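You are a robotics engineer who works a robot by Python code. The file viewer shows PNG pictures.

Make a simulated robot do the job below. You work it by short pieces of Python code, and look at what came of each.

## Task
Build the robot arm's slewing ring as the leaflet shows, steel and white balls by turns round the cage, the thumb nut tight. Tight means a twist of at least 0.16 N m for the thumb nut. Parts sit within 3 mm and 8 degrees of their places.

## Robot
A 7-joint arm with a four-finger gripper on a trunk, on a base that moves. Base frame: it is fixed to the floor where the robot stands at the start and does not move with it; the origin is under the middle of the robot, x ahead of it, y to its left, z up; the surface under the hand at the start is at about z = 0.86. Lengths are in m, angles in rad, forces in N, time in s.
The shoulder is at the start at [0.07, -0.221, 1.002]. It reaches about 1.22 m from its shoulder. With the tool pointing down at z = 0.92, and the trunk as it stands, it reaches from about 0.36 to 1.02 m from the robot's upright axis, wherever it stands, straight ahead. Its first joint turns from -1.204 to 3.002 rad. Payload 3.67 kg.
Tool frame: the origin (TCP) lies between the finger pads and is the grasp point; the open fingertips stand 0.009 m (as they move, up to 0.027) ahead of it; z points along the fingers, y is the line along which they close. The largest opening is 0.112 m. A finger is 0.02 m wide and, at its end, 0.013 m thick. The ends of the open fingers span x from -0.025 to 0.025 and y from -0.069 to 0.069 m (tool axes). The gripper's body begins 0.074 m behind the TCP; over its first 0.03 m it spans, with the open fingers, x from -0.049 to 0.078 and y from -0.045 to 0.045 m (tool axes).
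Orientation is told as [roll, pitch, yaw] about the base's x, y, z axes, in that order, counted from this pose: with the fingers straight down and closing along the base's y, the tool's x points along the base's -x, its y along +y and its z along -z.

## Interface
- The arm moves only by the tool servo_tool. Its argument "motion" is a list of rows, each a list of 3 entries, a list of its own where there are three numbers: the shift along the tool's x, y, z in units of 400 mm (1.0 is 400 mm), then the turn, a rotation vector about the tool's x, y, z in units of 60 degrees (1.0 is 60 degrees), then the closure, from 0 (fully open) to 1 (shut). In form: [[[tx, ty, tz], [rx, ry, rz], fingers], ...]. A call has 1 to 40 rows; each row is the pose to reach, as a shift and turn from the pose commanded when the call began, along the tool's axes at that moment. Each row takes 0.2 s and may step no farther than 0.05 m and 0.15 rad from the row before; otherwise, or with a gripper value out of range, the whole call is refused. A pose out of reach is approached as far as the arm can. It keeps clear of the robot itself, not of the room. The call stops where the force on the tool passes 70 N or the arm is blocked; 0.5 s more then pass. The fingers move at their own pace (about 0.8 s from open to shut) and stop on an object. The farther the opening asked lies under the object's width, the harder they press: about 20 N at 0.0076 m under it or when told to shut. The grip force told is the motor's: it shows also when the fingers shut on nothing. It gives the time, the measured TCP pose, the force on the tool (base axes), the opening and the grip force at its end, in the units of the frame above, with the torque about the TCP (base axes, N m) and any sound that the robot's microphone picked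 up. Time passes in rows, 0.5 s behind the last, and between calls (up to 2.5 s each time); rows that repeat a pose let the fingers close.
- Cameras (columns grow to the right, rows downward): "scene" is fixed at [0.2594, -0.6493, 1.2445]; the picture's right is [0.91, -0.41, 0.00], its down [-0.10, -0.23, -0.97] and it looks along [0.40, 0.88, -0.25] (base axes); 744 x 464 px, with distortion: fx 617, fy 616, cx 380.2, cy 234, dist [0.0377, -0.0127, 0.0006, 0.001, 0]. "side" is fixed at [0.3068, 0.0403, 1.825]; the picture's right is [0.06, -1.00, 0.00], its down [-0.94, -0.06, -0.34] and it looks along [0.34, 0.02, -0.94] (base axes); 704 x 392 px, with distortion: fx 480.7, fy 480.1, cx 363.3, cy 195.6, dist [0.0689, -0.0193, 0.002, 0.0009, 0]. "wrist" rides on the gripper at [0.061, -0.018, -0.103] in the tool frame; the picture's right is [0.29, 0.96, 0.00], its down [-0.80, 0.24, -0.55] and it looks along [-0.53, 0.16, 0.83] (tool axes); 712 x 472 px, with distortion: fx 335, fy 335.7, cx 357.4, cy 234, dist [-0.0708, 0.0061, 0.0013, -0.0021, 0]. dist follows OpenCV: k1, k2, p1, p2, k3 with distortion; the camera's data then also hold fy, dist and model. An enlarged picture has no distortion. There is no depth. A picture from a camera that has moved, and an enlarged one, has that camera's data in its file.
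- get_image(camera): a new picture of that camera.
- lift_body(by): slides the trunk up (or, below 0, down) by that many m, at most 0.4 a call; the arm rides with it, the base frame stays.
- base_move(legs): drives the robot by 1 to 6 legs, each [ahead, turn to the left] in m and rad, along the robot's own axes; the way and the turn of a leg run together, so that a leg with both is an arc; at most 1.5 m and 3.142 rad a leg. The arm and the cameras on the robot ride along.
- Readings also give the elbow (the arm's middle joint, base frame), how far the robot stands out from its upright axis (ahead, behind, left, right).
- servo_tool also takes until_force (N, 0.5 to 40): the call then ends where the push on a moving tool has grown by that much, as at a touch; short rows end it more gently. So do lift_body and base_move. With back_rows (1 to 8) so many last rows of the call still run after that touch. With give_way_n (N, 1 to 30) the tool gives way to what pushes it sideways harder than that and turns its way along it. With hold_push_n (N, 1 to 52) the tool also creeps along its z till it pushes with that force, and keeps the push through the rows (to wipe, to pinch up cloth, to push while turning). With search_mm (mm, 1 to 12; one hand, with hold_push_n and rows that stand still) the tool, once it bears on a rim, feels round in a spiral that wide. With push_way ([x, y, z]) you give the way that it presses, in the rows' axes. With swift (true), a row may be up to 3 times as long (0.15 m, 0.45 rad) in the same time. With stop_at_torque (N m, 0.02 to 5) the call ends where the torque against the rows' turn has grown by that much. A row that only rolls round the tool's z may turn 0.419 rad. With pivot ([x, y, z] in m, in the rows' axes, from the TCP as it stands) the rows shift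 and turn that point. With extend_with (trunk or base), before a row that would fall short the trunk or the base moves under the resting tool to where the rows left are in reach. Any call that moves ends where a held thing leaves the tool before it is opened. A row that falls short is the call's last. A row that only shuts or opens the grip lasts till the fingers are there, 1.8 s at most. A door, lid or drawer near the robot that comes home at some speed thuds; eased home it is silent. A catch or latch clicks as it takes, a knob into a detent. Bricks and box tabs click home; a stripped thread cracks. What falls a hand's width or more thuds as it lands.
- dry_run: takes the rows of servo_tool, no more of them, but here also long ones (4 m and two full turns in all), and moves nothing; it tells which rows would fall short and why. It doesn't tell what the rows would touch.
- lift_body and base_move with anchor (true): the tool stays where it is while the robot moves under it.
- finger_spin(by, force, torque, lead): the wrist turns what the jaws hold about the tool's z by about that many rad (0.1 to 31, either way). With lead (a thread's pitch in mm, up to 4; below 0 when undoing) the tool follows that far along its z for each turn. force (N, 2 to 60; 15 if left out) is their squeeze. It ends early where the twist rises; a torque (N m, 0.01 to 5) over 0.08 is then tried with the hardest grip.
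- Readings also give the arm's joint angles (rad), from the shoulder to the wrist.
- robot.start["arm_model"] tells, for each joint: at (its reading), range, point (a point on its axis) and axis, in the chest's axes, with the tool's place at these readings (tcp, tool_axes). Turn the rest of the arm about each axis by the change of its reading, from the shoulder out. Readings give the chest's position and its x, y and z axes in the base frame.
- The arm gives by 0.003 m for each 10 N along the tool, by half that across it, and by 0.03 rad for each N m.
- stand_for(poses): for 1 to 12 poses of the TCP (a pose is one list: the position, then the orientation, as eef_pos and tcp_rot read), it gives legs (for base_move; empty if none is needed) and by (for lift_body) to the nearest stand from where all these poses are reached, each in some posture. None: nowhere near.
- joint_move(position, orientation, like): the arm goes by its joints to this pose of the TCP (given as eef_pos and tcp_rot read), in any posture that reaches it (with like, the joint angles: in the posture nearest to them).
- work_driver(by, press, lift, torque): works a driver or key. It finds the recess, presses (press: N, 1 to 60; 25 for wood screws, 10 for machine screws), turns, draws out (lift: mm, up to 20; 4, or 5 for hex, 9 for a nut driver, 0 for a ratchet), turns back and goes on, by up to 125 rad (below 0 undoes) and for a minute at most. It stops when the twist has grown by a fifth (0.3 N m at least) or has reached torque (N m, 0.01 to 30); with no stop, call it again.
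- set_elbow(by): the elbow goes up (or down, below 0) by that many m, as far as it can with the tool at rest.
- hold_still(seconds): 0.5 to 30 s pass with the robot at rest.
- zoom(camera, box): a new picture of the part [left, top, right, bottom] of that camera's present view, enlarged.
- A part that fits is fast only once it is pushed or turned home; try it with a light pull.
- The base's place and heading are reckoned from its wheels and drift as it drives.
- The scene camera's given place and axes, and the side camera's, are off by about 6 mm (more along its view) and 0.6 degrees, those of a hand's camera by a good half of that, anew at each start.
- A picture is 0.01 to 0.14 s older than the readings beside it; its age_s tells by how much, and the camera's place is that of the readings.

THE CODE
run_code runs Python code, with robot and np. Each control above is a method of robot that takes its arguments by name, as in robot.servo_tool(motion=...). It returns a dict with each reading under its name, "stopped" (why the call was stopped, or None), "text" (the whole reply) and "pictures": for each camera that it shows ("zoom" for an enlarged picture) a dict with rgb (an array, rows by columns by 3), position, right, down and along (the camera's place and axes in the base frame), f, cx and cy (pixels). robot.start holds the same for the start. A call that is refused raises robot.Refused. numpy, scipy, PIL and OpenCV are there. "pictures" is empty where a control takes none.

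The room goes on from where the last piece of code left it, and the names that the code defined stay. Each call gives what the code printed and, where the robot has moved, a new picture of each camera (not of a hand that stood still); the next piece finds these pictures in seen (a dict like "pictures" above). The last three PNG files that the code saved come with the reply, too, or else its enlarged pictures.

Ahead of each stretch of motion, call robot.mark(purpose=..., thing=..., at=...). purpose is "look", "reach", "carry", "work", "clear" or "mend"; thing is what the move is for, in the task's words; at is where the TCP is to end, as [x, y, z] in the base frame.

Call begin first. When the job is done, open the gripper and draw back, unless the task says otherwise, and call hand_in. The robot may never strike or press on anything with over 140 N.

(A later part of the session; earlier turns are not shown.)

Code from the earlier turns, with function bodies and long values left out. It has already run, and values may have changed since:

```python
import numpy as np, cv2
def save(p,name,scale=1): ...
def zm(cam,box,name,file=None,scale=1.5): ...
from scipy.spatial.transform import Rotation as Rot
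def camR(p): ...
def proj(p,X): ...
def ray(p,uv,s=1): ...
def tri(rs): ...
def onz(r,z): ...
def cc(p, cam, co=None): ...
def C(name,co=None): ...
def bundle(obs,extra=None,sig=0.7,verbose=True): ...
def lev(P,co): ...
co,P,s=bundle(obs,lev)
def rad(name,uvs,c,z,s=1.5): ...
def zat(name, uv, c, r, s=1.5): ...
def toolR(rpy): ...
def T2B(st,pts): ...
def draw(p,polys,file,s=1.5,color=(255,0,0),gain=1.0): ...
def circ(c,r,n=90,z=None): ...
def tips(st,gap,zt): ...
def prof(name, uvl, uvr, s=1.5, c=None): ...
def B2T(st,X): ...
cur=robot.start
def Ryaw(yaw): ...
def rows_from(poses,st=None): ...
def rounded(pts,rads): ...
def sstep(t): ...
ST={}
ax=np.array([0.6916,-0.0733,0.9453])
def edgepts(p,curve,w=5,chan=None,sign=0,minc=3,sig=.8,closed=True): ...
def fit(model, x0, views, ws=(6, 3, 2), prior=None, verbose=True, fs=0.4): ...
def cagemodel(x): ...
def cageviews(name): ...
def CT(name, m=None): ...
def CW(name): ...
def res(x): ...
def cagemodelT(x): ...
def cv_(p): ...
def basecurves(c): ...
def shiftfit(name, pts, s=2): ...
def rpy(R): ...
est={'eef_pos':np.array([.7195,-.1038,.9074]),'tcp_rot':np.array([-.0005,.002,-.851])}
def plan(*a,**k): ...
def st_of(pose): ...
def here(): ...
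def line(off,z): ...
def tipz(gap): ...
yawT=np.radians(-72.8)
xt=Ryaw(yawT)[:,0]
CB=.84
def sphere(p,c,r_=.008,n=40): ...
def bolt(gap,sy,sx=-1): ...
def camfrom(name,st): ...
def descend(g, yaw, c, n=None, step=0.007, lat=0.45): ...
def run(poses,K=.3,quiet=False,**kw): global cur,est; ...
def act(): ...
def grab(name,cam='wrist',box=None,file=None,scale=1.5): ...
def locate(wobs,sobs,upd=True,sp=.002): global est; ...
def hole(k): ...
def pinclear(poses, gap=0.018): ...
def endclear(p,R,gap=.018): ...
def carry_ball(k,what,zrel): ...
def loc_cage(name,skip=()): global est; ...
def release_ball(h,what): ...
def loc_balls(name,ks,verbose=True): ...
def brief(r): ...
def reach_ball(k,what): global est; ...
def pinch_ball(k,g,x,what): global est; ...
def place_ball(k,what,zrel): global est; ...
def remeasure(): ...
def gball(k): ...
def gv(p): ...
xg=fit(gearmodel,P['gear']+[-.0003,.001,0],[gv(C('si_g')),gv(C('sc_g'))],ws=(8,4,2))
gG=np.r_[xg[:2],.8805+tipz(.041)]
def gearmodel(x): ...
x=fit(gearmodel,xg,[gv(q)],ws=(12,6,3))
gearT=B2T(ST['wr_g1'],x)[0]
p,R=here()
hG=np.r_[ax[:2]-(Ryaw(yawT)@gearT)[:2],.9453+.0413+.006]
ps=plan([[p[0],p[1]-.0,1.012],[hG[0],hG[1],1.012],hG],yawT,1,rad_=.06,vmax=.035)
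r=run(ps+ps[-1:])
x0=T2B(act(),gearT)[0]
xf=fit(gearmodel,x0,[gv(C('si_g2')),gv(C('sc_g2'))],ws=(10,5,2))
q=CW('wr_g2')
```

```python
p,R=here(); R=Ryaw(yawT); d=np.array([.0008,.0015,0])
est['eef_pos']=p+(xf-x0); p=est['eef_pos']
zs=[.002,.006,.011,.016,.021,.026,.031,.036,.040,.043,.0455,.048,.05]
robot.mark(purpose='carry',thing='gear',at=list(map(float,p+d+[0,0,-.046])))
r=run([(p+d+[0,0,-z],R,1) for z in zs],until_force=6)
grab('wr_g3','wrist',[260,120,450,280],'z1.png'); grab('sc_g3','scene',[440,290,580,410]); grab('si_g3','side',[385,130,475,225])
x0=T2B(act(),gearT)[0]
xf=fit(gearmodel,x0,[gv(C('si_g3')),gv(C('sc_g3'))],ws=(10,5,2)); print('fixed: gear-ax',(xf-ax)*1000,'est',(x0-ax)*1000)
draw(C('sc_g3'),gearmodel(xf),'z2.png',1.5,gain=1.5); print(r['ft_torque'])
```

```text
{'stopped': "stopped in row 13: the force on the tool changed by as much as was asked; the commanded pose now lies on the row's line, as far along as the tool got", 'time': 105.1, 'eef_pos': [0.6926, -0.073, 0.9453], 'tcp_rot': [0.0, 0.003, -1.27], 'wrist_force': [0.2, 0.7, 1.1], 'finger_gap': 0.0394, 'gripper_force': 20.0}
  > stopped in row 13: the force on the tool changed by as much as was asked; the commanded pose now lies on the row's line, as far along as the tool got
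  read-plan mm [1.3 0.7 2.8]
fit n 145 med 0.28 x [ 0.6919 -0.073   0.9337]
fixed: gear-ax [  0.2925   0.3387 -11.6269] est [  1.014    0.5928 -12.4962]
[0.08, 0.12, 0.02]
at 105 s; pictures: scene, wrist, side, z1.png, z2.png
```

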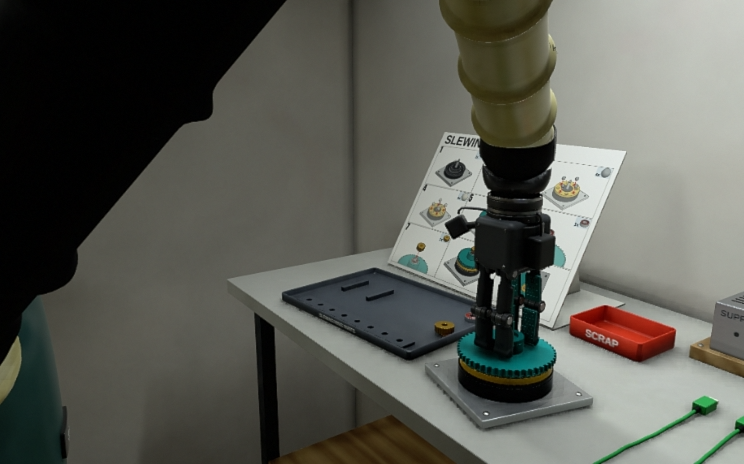

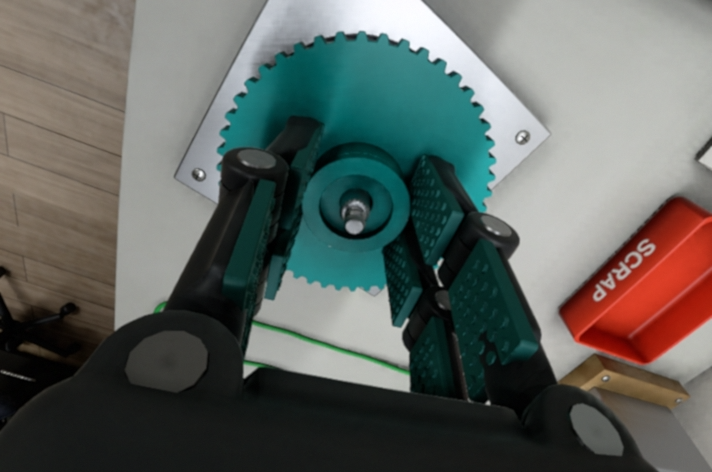

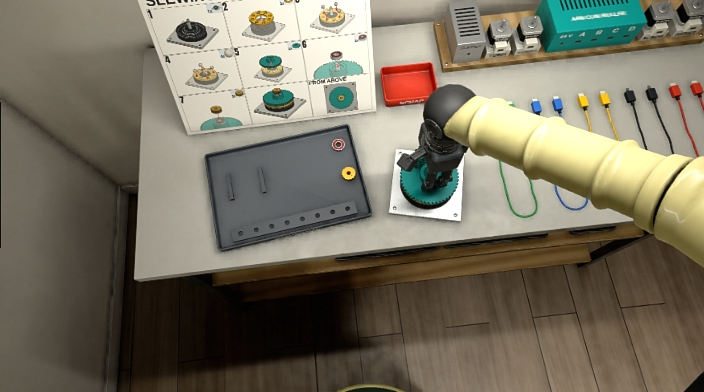

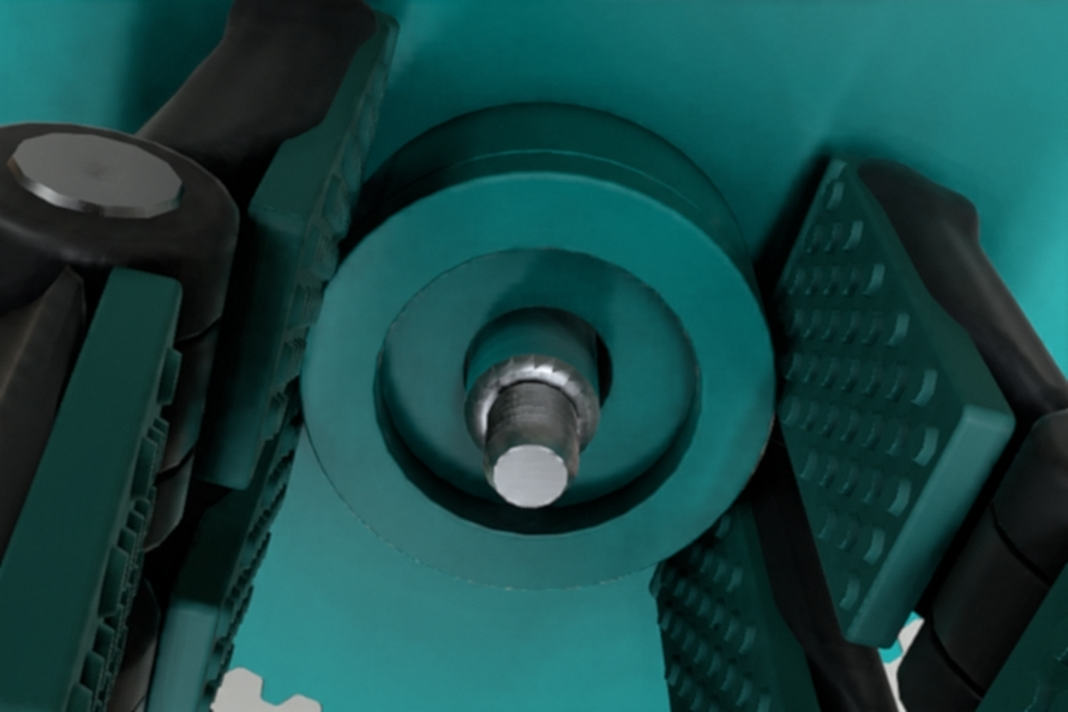

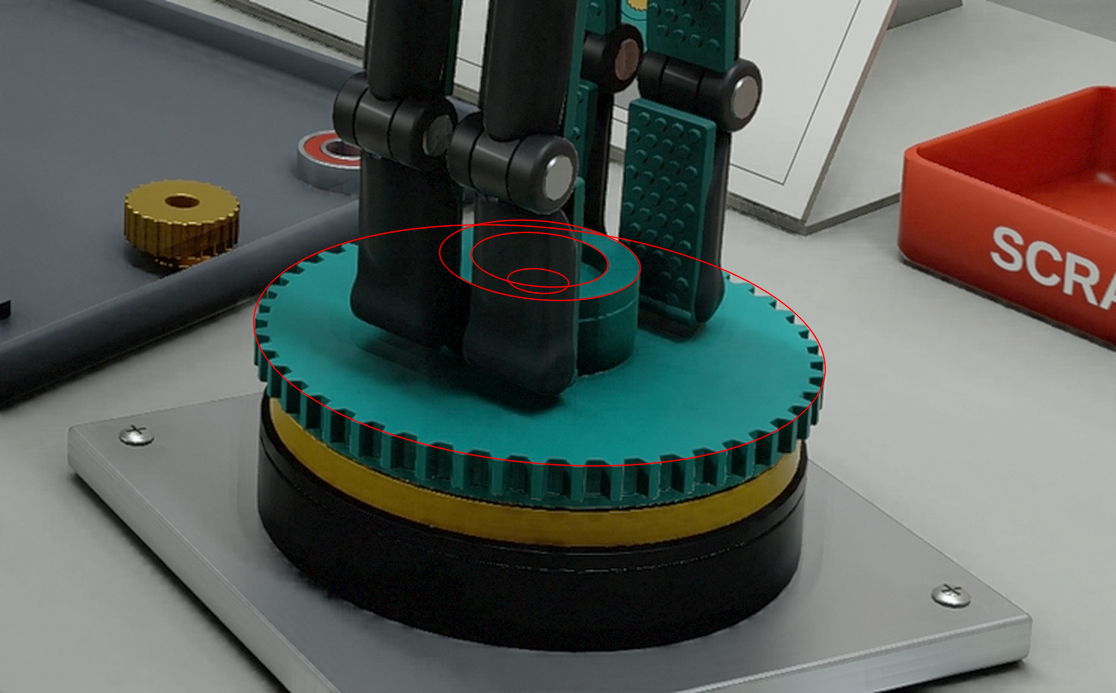

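```python
est['eef_pos']=est['eef_pos']+(xf-x0)
grab('si_s','side',[300,130,370,190])
RED=[1,-.5,-.5]
def brgmodel(x):
    c=x[:3]; R=Rot.from_rotvec([x[3],x[4],0]).as_matrix() if len(x)>3 else np.eye(3)
    return [c+k@R.T for k in (circ([0,0,0],.014,60),circ([0,0,0],.0123,60),circ([0,0,0],.0077,40),circ([0,0,0],.0062,40))]
def bv(p): return (p,[(1,RED,-1,1.5,None),(2,RED,1,1.5,None)])
xb0=fit(brgmodel,P['brg'],[bv(C('side_small')),bv(C('sc_gear'))],ws=(6,3,2))
xb=fit(lambda x:brgmodel(np.r_[x,xb0[2]]),xb0[:2]+[0,.001],[bv(C('si_s'))],ws=(6,3,2)); xb=np.r_[xb,xb0[2]]
gB=np.r_[xb[:2],xb[2]-.005+tipz(.026)]; CBR=.68
p,R=here()
robot.mark(purpose='clear',thing='gear',at=list(map(float,p+[0,0,.006])))
r=run([(p,R,.55),(p,R,.55),(p+[0,0,.006],R,.55)])
p,R=here()
ps=plan([[p[0],p[1],1.0],[gB[0],gB[1],.965],gB+[0,0,.018]],yawT,.55,CBR,rad_=.03,cspan=(.4,.7),vmax=.038); print(len(ps)); print(np.array([np.r_[q[0],q[2]] for q in ps]))
robot.mark(purpose='reach',thing='bearing',at=list(map(float,gB)))
r=run(ps+ps[-1:]); assert not r['stopped']
grab('wr_b0','wrist',[260,100,460,280]); q=CW('wr_b0'); x=fit(brgmodel,xb,[bv(q)],ws=(12,6,3),prior=lambda x:np.repeat((x[2]-xb[2])/.003,30)); print((x-xb)*1000); draw(q,brgmodel(x),'z1.png',1.5)
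grab('sc_b0','scene',[420,270,560,400],'z2.png')
```

```text
fit n 200 med 0.71 x [0.7732 0.1212 0.8737]
fit n 100 med 0.74 x [0.7729 0.1218]
{'stopped': None, 'time': 106.3, 'eef_pos': [0.6918, -0.0727, 0.9503], 'tcp_rot': [0.0, 0.003, -1.27], 'wrist_force': [0.3, -2.0, -0.6], 'finger_gap': 0.0508, 'gripper_force': 0.1}
  read-plan mm [-0.1  0.6 -1.9]
11
[[ 0.6919 -0.0732  0.9676  0.55  ]
 [ 0.6943 -0.0673  0.9903  0.55  ]
 [ 0.7054 -0.0406  0.9941  0.55  ]
 [ 0.7185 -0.0091  0.9885  0.55  ]
 [ 0.7323  0.0241  0.9825  0.5736]
 [ 0.746   0.057   0.9766  0.613 ]
 [ 0.7588  0.0879  0.9711  0.6524]
 [ 0.7693  0.1131  0.9608  0.68  ]
 [ 0.7728  0.1216  0.9393  0.68  ]
 [ 0.7729  0.1218  0.9225  0.68  ]
 [ 0.7729  0.1218  0.9139  0.68  ]]
{'stopped': None, 'time': 108.9, 'eef_pos': [0.7739, 0.123, 0.915], 'tcp_rot': [0.002, -0.001, -1.27], 'wrist_force': [-0.2, 0.6, 0.2], 'finger_gap': 0.0361, 'gripper_force': 0.0}
  read-plan mm [1.  1.2 1.1]
fit n 126 med 0.5 x [0.7736 0.1212 0.8734]
[ 0.7375 -0.5875 -0.3181]
at 109 s; pictures: scene, wrist, side, z1.png, z2.png
```

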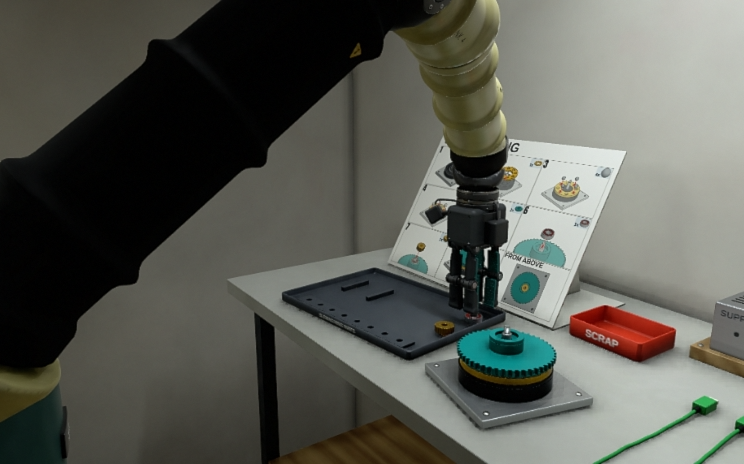

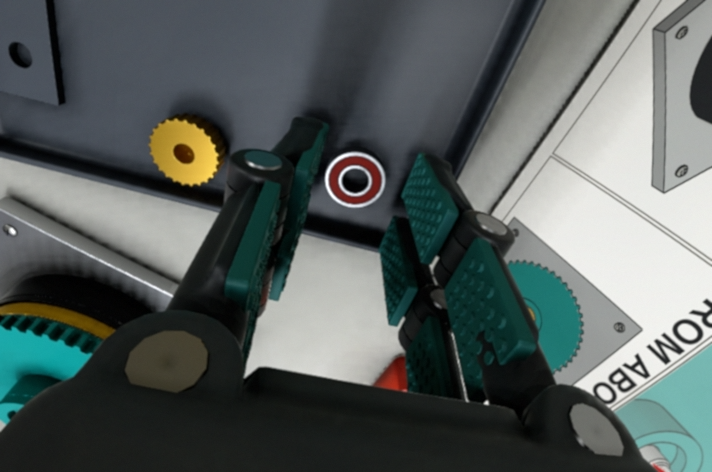

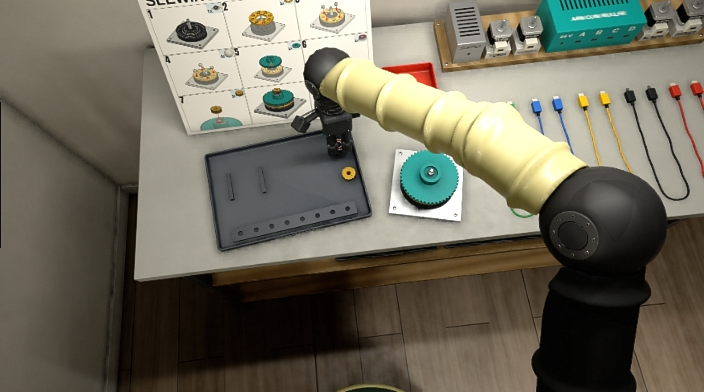

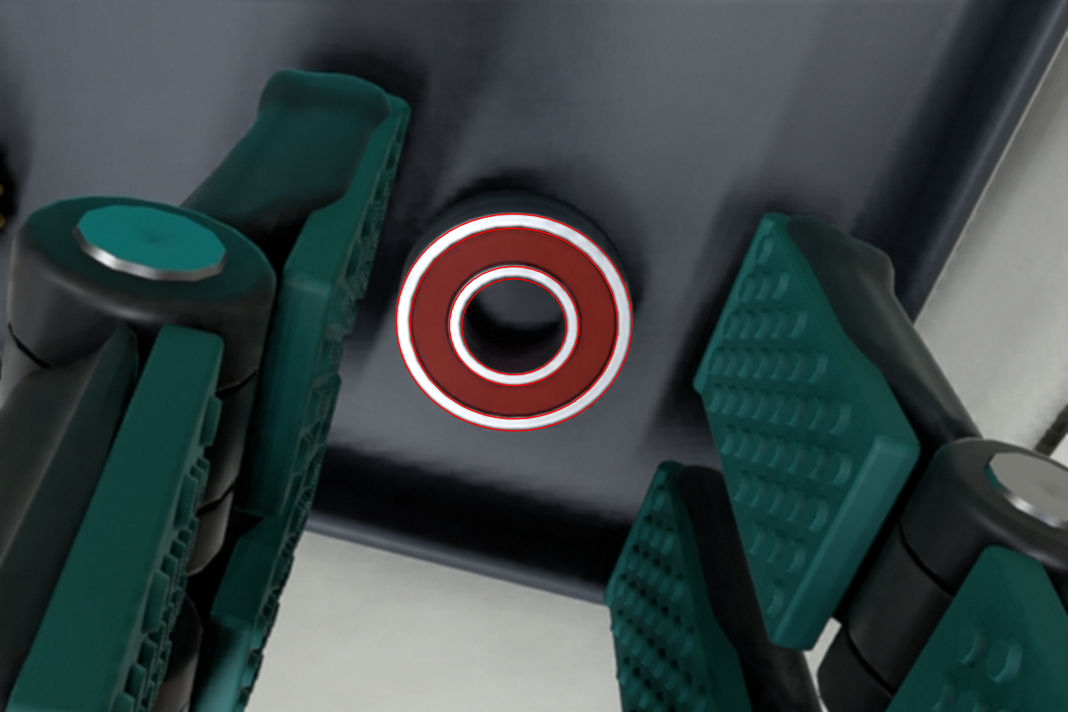

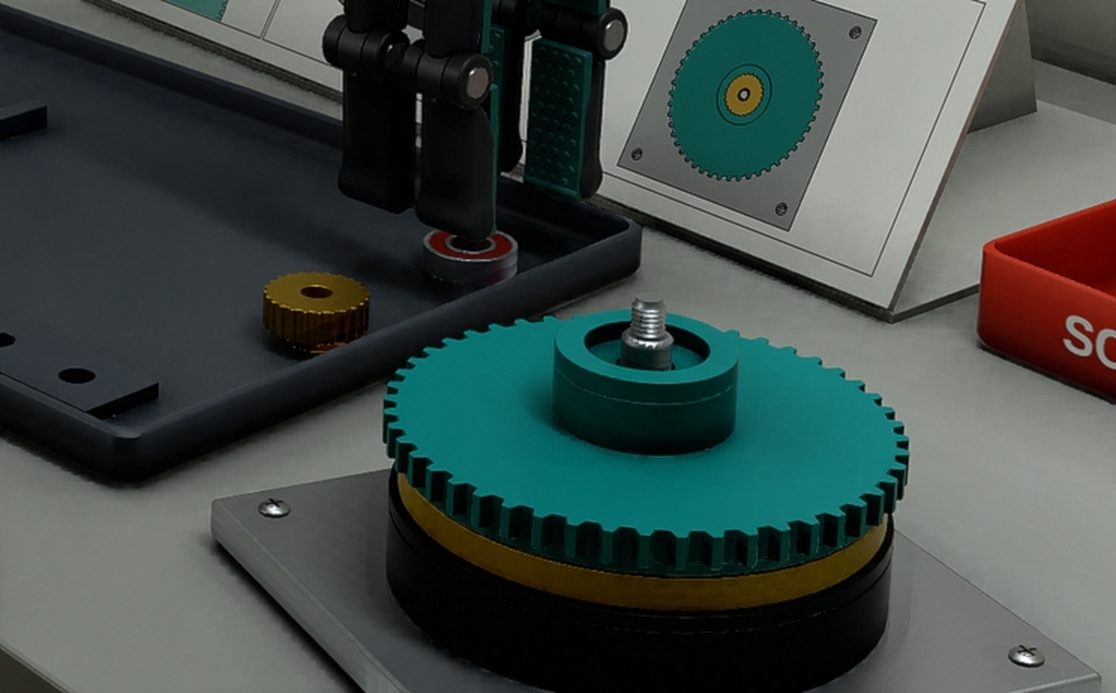

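```python
xbw=x.copy()
grab('si_hub','side',[412,155,452,195]); grab('sc_hub','scene',[480,320,535,360])
xg2=fit(gearmodel,[ax[0],ax[1],.9337],[gv(C('si_hub')),gv(C('sc_hub'))],ws=(6,3,2)); print((xg2-ax)*1000)
draw(C('si_hub'),gearmodel(xg2)+[circ(ax,.003),circ(ax,.006,z=.9345)],'z1.png',2); draw(C('sc_hub'),gearmodel(xg2)+[circ(ax,.003),circ(ax,.006,z=.9345)],'z2.png',2,gain=1.5)
grab('wr_n0','wrist',[100,90,270,230]); q=CW('wr_n0'); nut0=P['nut']+[-.0005,.001,0]+(x-xb)
def lineN(off,z): c=np.r_[nut0[:2],z]-off*xt; yt=Ryaw(yawT)[:,1]; return np.array([c-.04*yt,c+.03*yt])
draw(q,[circ(nut0,.015),circ(nut0,.0045),lineN(.0225,.8775),lineN(.025,.8775),lineN(.0275,.8775)],'z3.png',1.5,gain=1.8)
```

```text
fit n 290 med 0.49 x [ 0.692  -0.073   0.9335]
[  0.4379   0.3128 -11.8043]
at 109 s; pictures: z1.png, z2.png, z3.png
```

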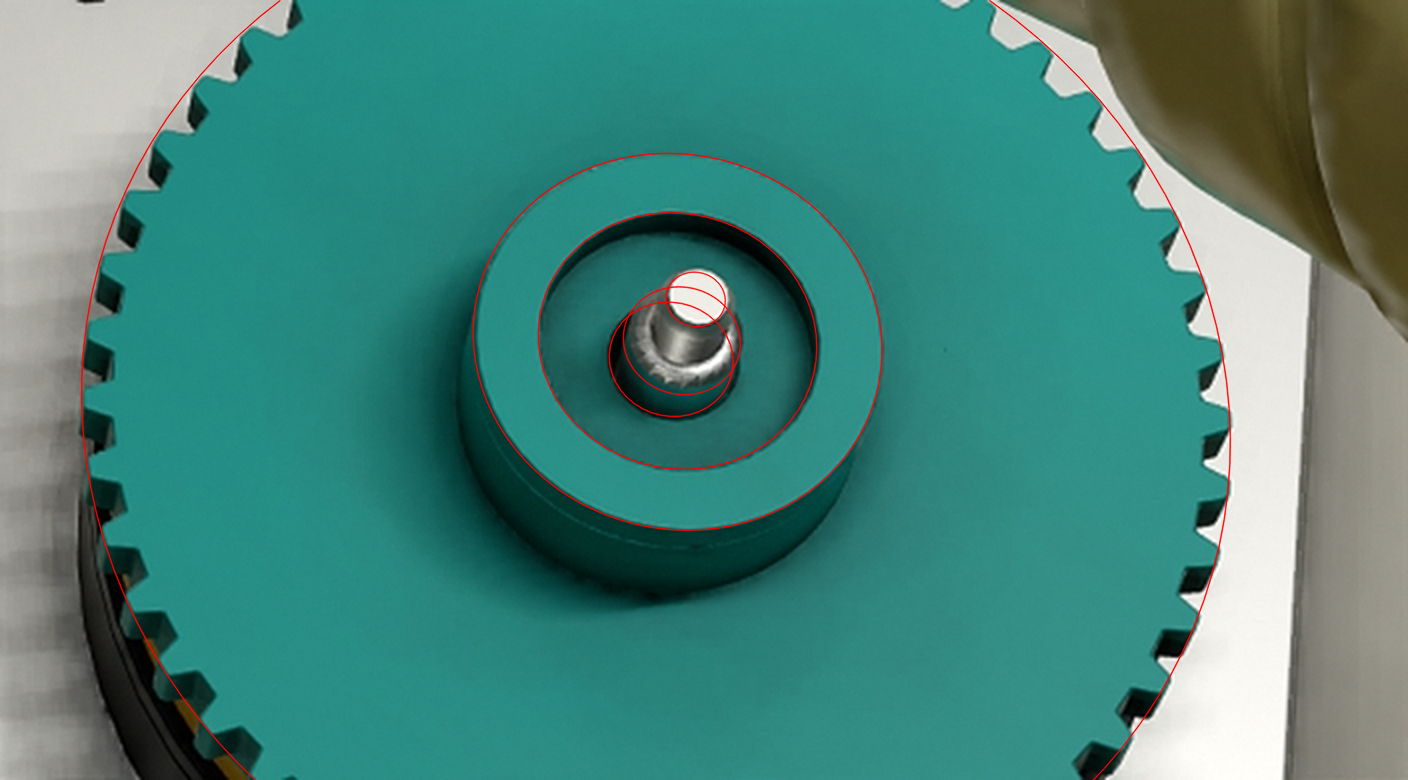

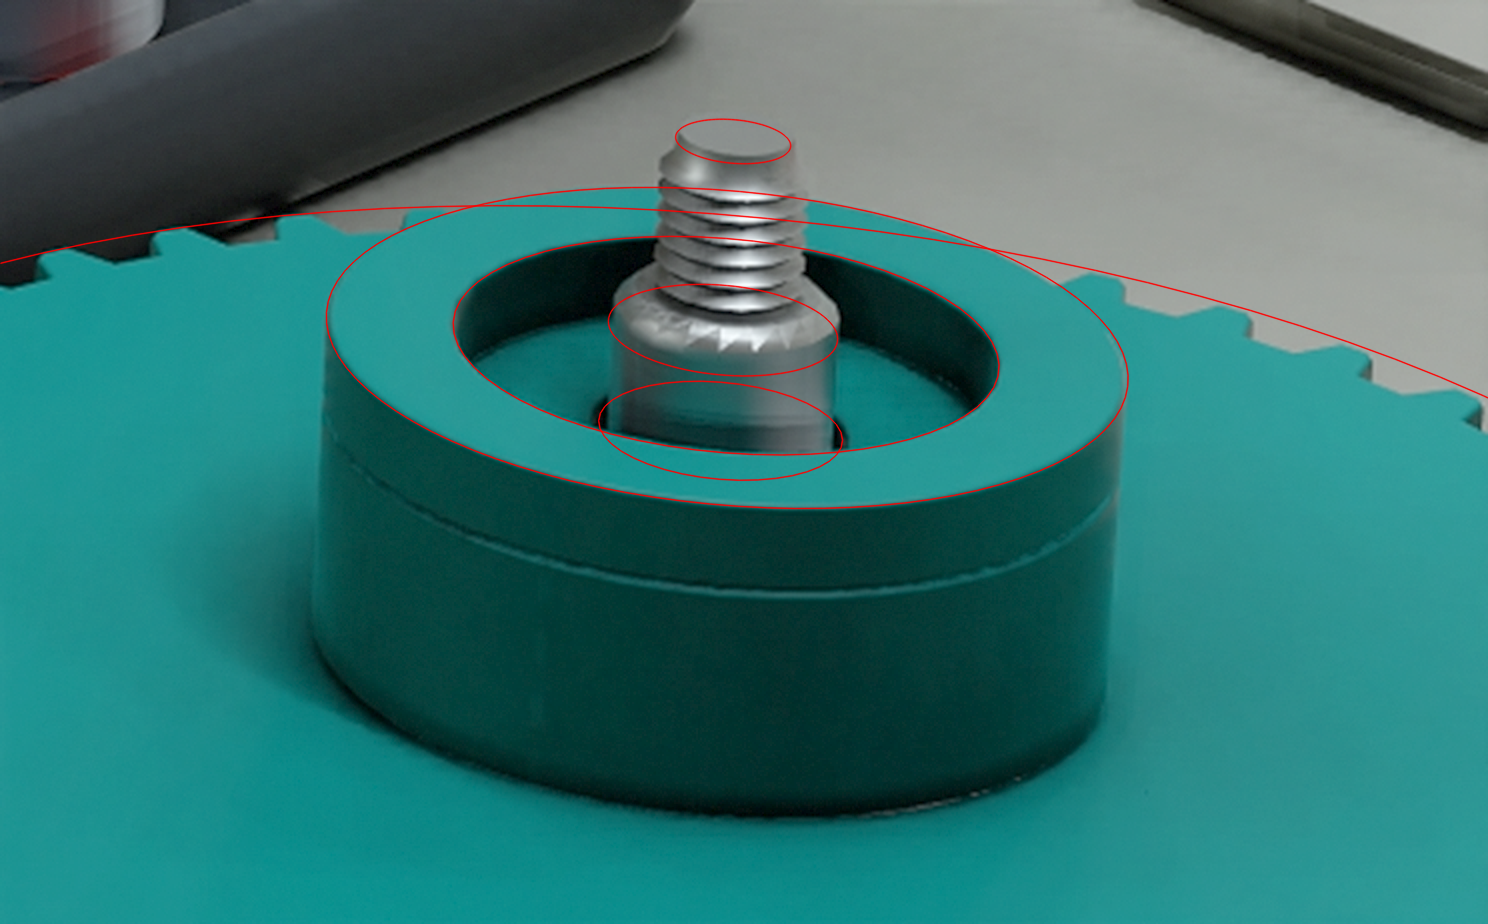

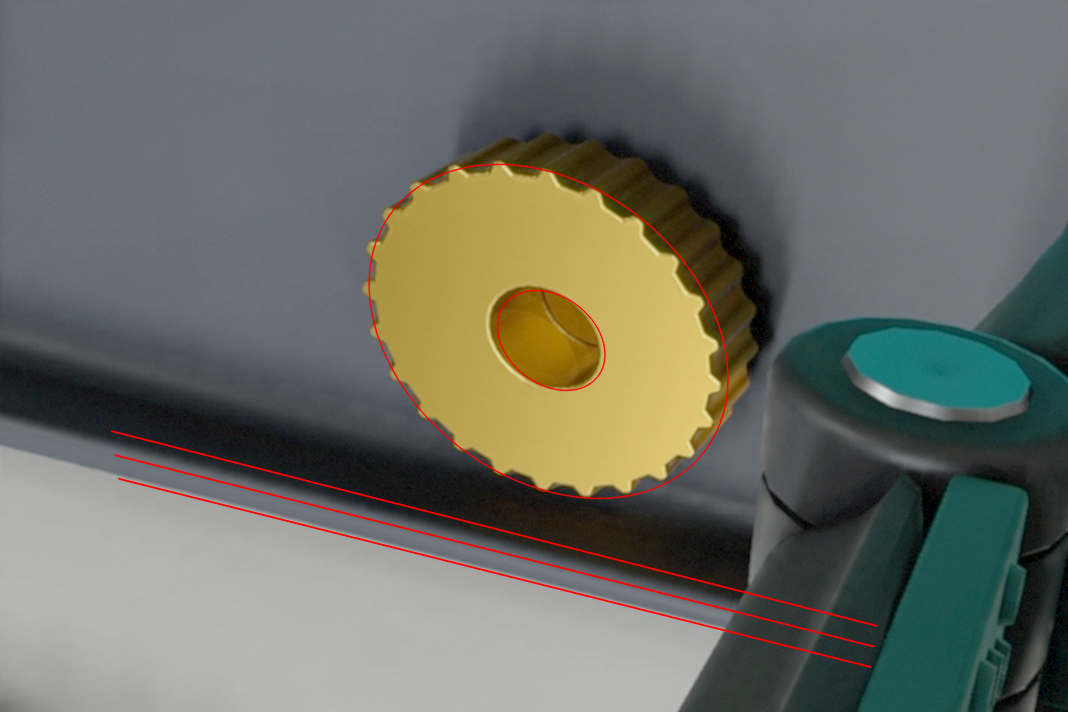

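```python
est['eef_pos']=est['eef_pos']-(xbw-xb)*.8
gB[2]=xb[2]-.0038+tipz(.026)
robot.mark(purpose='reach',thing='bearing',at=list(map(float,gB)))
r=run(descend(gB,yawT,CBR,n=3),until_force=4); assert not r['stopped']
grab('wr_b1','wrist',[260,100,460,280]); q=CW('wr_b1'); x=fit(brgmodel,xb,[bv(q)],ws=(12,6,3),prior=lambda x:np.repeat((x[2]-xb[2])/.003,30)); e=B2T(ST['wr_b1'],x)[0]; print('bearing in tool',e*1000)
p,R=here(); dd=R@np.array([e[0],e[1],e[2]-(tipz(.026)-.0038)]); dd=dd*(np.linalg.norm(dd)>.0007)
r=run([(p+dd,R,.73),(p+dd,R,1),(p+dd,R,1)])
grab('wr_b2','wrist',[260,100,460,280]); q=CW('wr_b2'); x=fit(brgmodel,xb,[bv(q)],ws=(12,6,3)); brgT=B2T(ST['wr_b2'],x)[0]; print('bearing in tool',brgT*1000); draw(q,brgmodel(x),'z1.png',1.5)
grab('sc_b2_','scene',[435,285,515,340],'z2.png')
```

```text
{'stopped': None, 'time': 110.0, 'eef_pos': [0.7745, 0.1215, 0.8949], 'tcp_rot': [0.002, -0.001, -1.27], 'wrist_force': [0.1, -0.4, -0.5], 'finger_gap': 0.0361, 'gripper_force': 0.1}
  read-plan mm [ 1.6 -0.3 -2.2]
fit n 125 med 0.54 x [0.7738 0.1219 0.8735]
bearing in tool [-0.0491  0.6696 23.4086]
{'stopped': None, 'time': 111.0, 'eef_pos': [0.775, 0.1212, 0.8946], 'tcp_rot': [0.002, -0.001, -1.27], 'wrist_force': [0.2, -0.6, 0.4], 'finger_gap': 0.0252, 'gripper_force': 19.8}
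  read-plan mm [ 1.9 -0.6 -2.3]
fit n 94 med 0.54 x [0.7735 0.1212 0.8727]
bearing in tool [-0.5914  0.1909 24.1236]
at 111 s; pictures: scene, wrist, side, z1.png, z2.png
```

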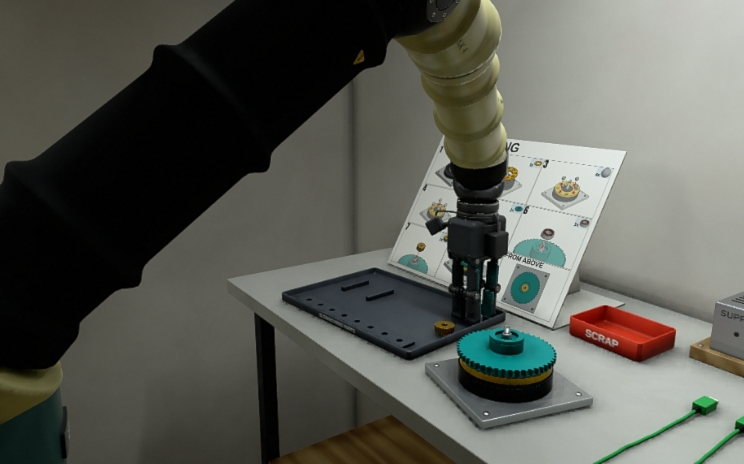

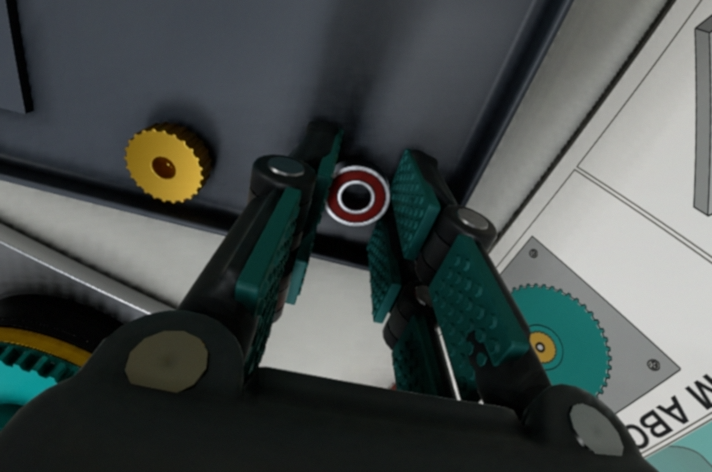

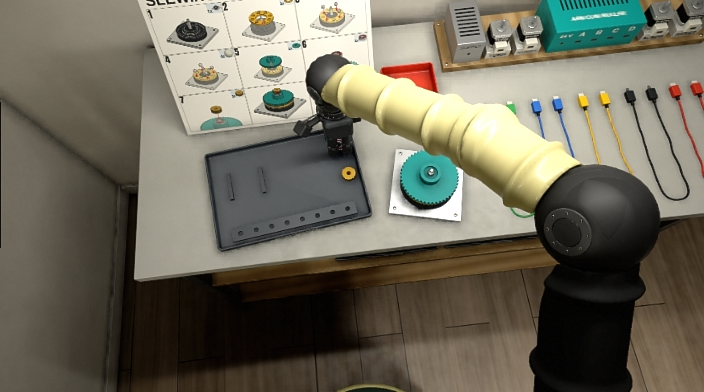

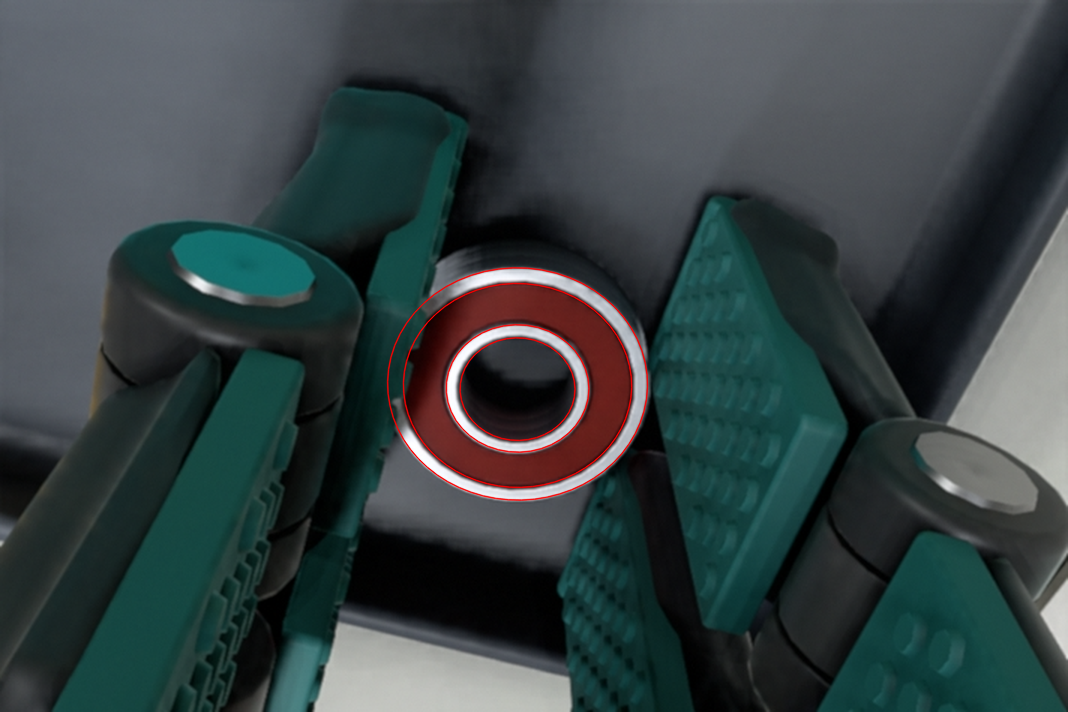

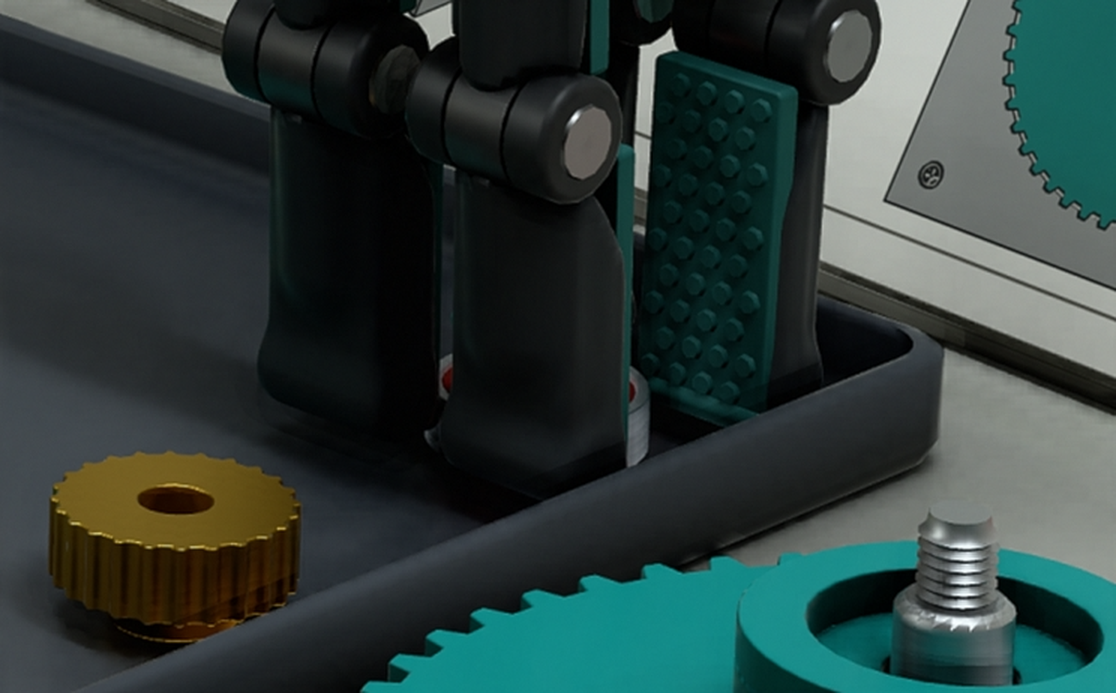

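```python
brgT=np.array([0,0,.023]); axp=np.array([.6917,-.0735,.9453])
p,R=here(); hB=np.r_[axp[:2],.9453+.031+.004]
ps=plan([[p[0],p[1],.997],[hB[0],hB[1],.997],hB],yawT,1,rad_=.06,vmax=.035); print(len(ps)); print(np.array([q[0] for q in ps]))
robot.mark(purpose='carry',thing='bearing',at=[float(hB[0]),float(hB[1]),.960])
r=run(ps+ps[-1:]); assert not r['stopped']
grab('wr_b3','wrist',[260,100,460,280]); q=CW('wr_b3'); x=fit(brgmodel,T2B(act(),brgT)[0],[bv(q)],ws=(12,6,3)); print('bearing in tool',B2T(ST['wr_b3'],x)[0]*1000)
grab('wr_b3f'); qf=CW('wr_b3f')
draw(q,brgmodel(x)+gearmodel(xg2)+[circ(axp,.003)],'z1.png',1.5,gain=1.4)
draw(qf,gearmodel(xg2)+[P[k][None] for k in('s1','s2','s3','s4')],'z3.png',2)
grab('sc_b3','scene',[470,290,550,360]); draw(C('sc_b3'),brgmodel(T2B(act(),brgT)[0])[:1]+[circ(T2B(act(),brgT)[0]-[0,0,.008],.014)]+[T2B(act(),bolt(.0252,sy)) for sy in(-1,1)],'z2.png',1.5,gain=1.5)
```

```text
12
[[ 0.7731  0.1218  0.9111]
 [ 0.7731  0.1218  0.9327]
 [ 0.772   0.1192  0.9599]
 [ 0.7656  0.1039  0.9858]
 [ 0.7536  0.075   0.9966]
 [ 0.7405  0.0435  0.997 ]
 [ 0.7278  0.0131  0.997 ]
 [ 0.7161 -0.0149  0.997 ]
 [ 0.706  -0.0391  0.9962]
 [ 0.698  -0.0583  0.9932]
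 [ 0.6929 -0.0706  0.9871]
 [ 0.6917 -0.0735  0.9803]]
{'stopped': None, 'time': 113.8, 'eef_pos': [0.6909, -0.0754, 0.9794], 'tcp_rot': [0.002, -0.001, -1.27], 'wrist_force': [-0.5, 0.5, 0.6], 'finger_gap': 0.0252, 'gripper_force': 20.5}
  read-plan mm [-0.8 -1.9 -0.9]
fit n 84 med 1.26 x [ 0.6913 -0.0743  0.9577]
bearing in tool [ 0.1553 -0.0548 22.1217]
at 114 s; pictures: scene, wrist, side, z1.png, z3.png, z2.png
```

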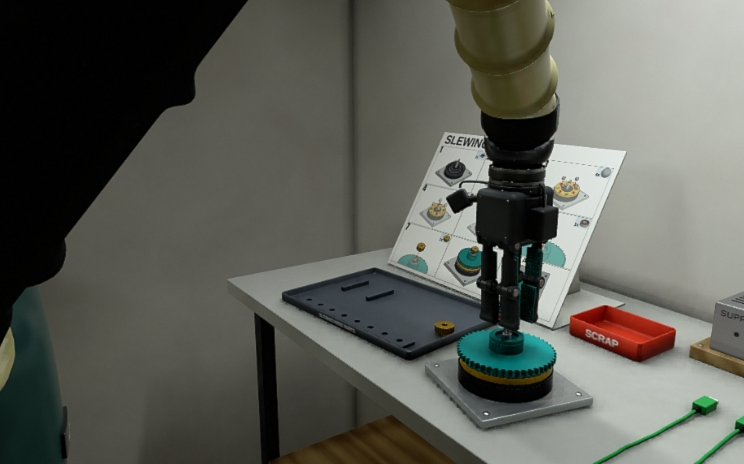

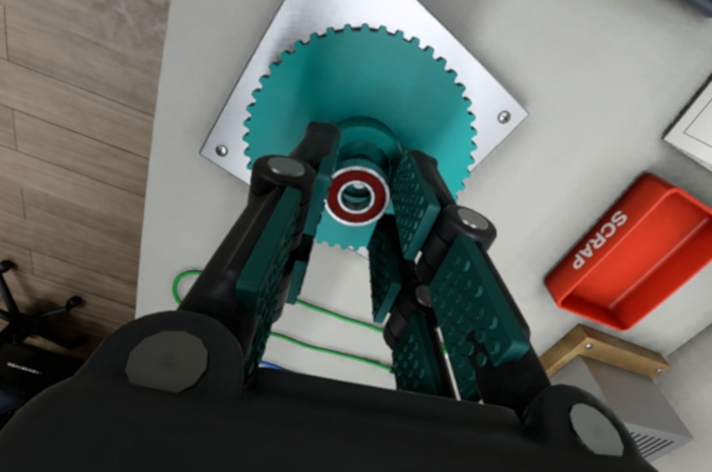

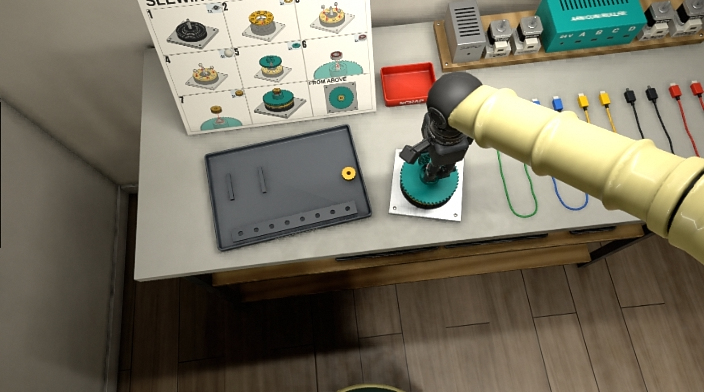

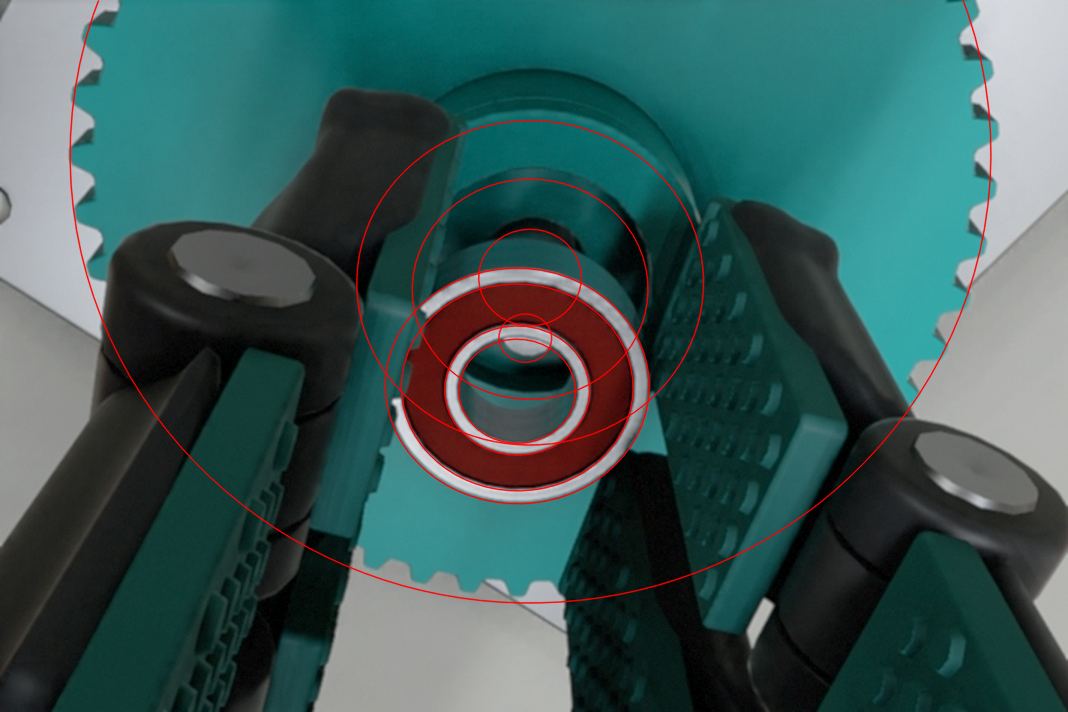

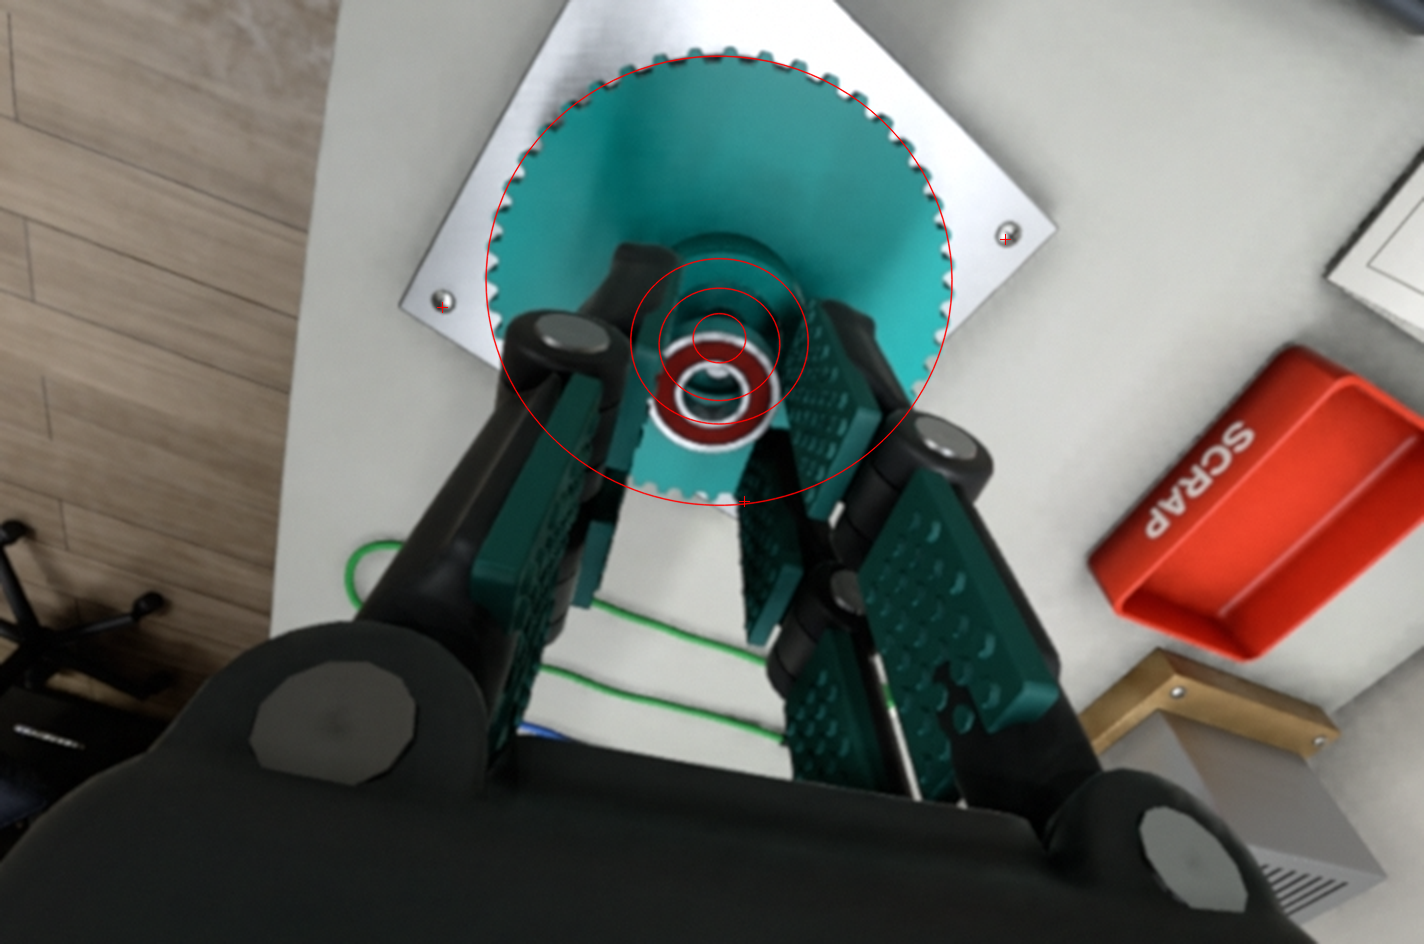

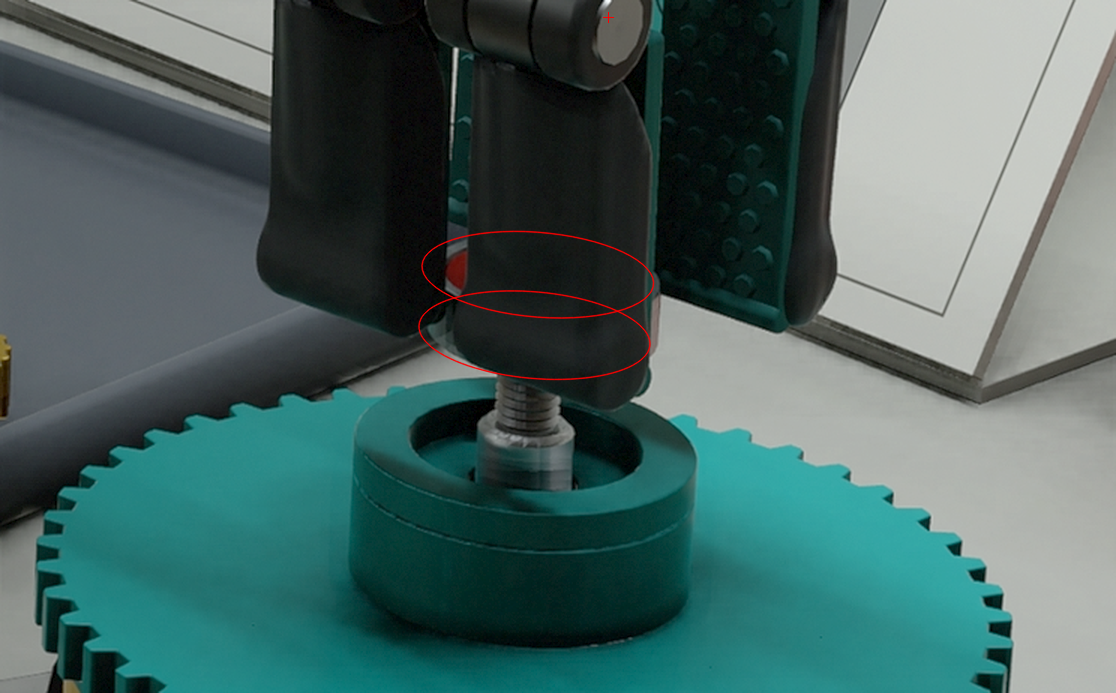

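```python
print(est)
xl=locate([('wr_b3f',P['s2'],(443,301),2),('wr_b3f',P['s4'],(1008,234),2),('wr_b3',axp,(527,331),1.5)],[('sc_b3',bolt(.0252,-1),(616,27),1.5)],upd=False)
print((est['eef_pos']+xl[:3]-axp)*1000)
grab('si_b3','side',[412,145,462,195]); stv={'eef_pos':est['eef_pos']+xl[:3],'tcp_rot':np.array(cur['tcp_rot'])}
draw(C('si_b3'),brgmodel(T2B(stv,brgT)[0])+[T2B(stv,bolt(.0252,-1,1))],'z1.png',1.5,gain=1.5)
```

```text
{'eef_pos': array([ 0.6913, -0.0744,  0.9799]), 'tcp_rot': array([ 0.0002, -0.0001, -1.2705])}
locate [ 0.4 -1.4 -0.7  0.1 -0.7 -0. ] [-0.7  1.5  0.1  0.7  0.7 -0.8  0.7 -0.4]
[ 0.0208 -2.3889 33.8054]
at 114 s; pictures: z1.png
```

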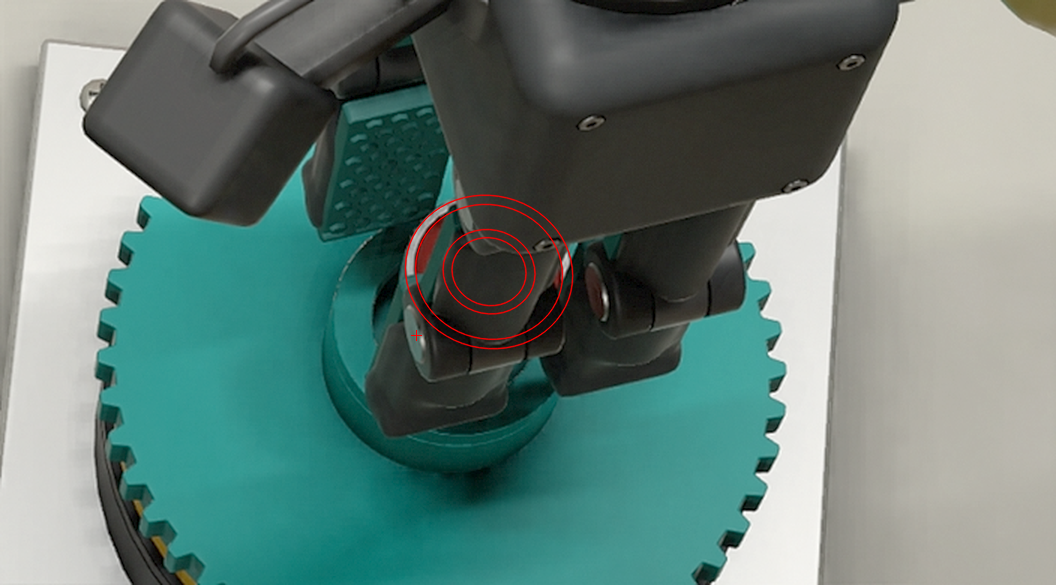

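```python
est['eef_pos']=est['eef_pos']+xl[:3]
p,R=here(); R=Ryaw(yawT); d=np.array([.0001,.0023,0])
robot.mark(purpose='carry',thing='bearing',at=[float(axp[0]),float(axp[1]),.960])
r=run([(p+d+[0,0,-z],R,1) for z in(.001,.005,.0085,.010)],until_force=5)
grab('wr_b4','wrist',[300,140,420,240]); q=CW('wr_b4'); grab('wr_b4f'); qf=CW('wr_b4f'); print(est)
draw(q,brgmodel(T2B(act(),brgT)[0])+gearmodel(xg2)+[circ(axp,.003)],'z1.png',1.5,gain=1.4)
draw(qf,gearmodel(xg2)+[P[k][None] for k in('s1','s2','s3','s4')],'z3.png',2)
grab('sc_b4','scene',[470,285,550,360]); draw(C('sc_b4'),brgmodel(T2B(act(),brgT)[0])[:1]+[circ(T2B(act(),brgT)[0]-[0,0,.008],.014)]+[T2B(act(),bolt(.0252,sy)) for sy in(-1,1)],'z2.png',1.5,gain=1.5)
```

```text
{'stopped': None, 'time': 115.0, 'eef_pos': [0.6924, -0.0731, 0.9676], 'tcp_rot': [0.002, -0.001, -1.27], 'wrist_force': [0.4, 0.5, -0.1], 'finger_gap': 0.0252, 'gripper_force': 19.9}
  read-plan mm [ 0.6  0.5 -1.5]
{'eef_pos': array([ 0.6919, -0.0735,  0.969 ]), 'tcp_rot': array([ 0.    ,  0.    , -1.2706])}
at 115 s; pictures: scene, wrist, side, z1.png, z3.png, z2.png
```

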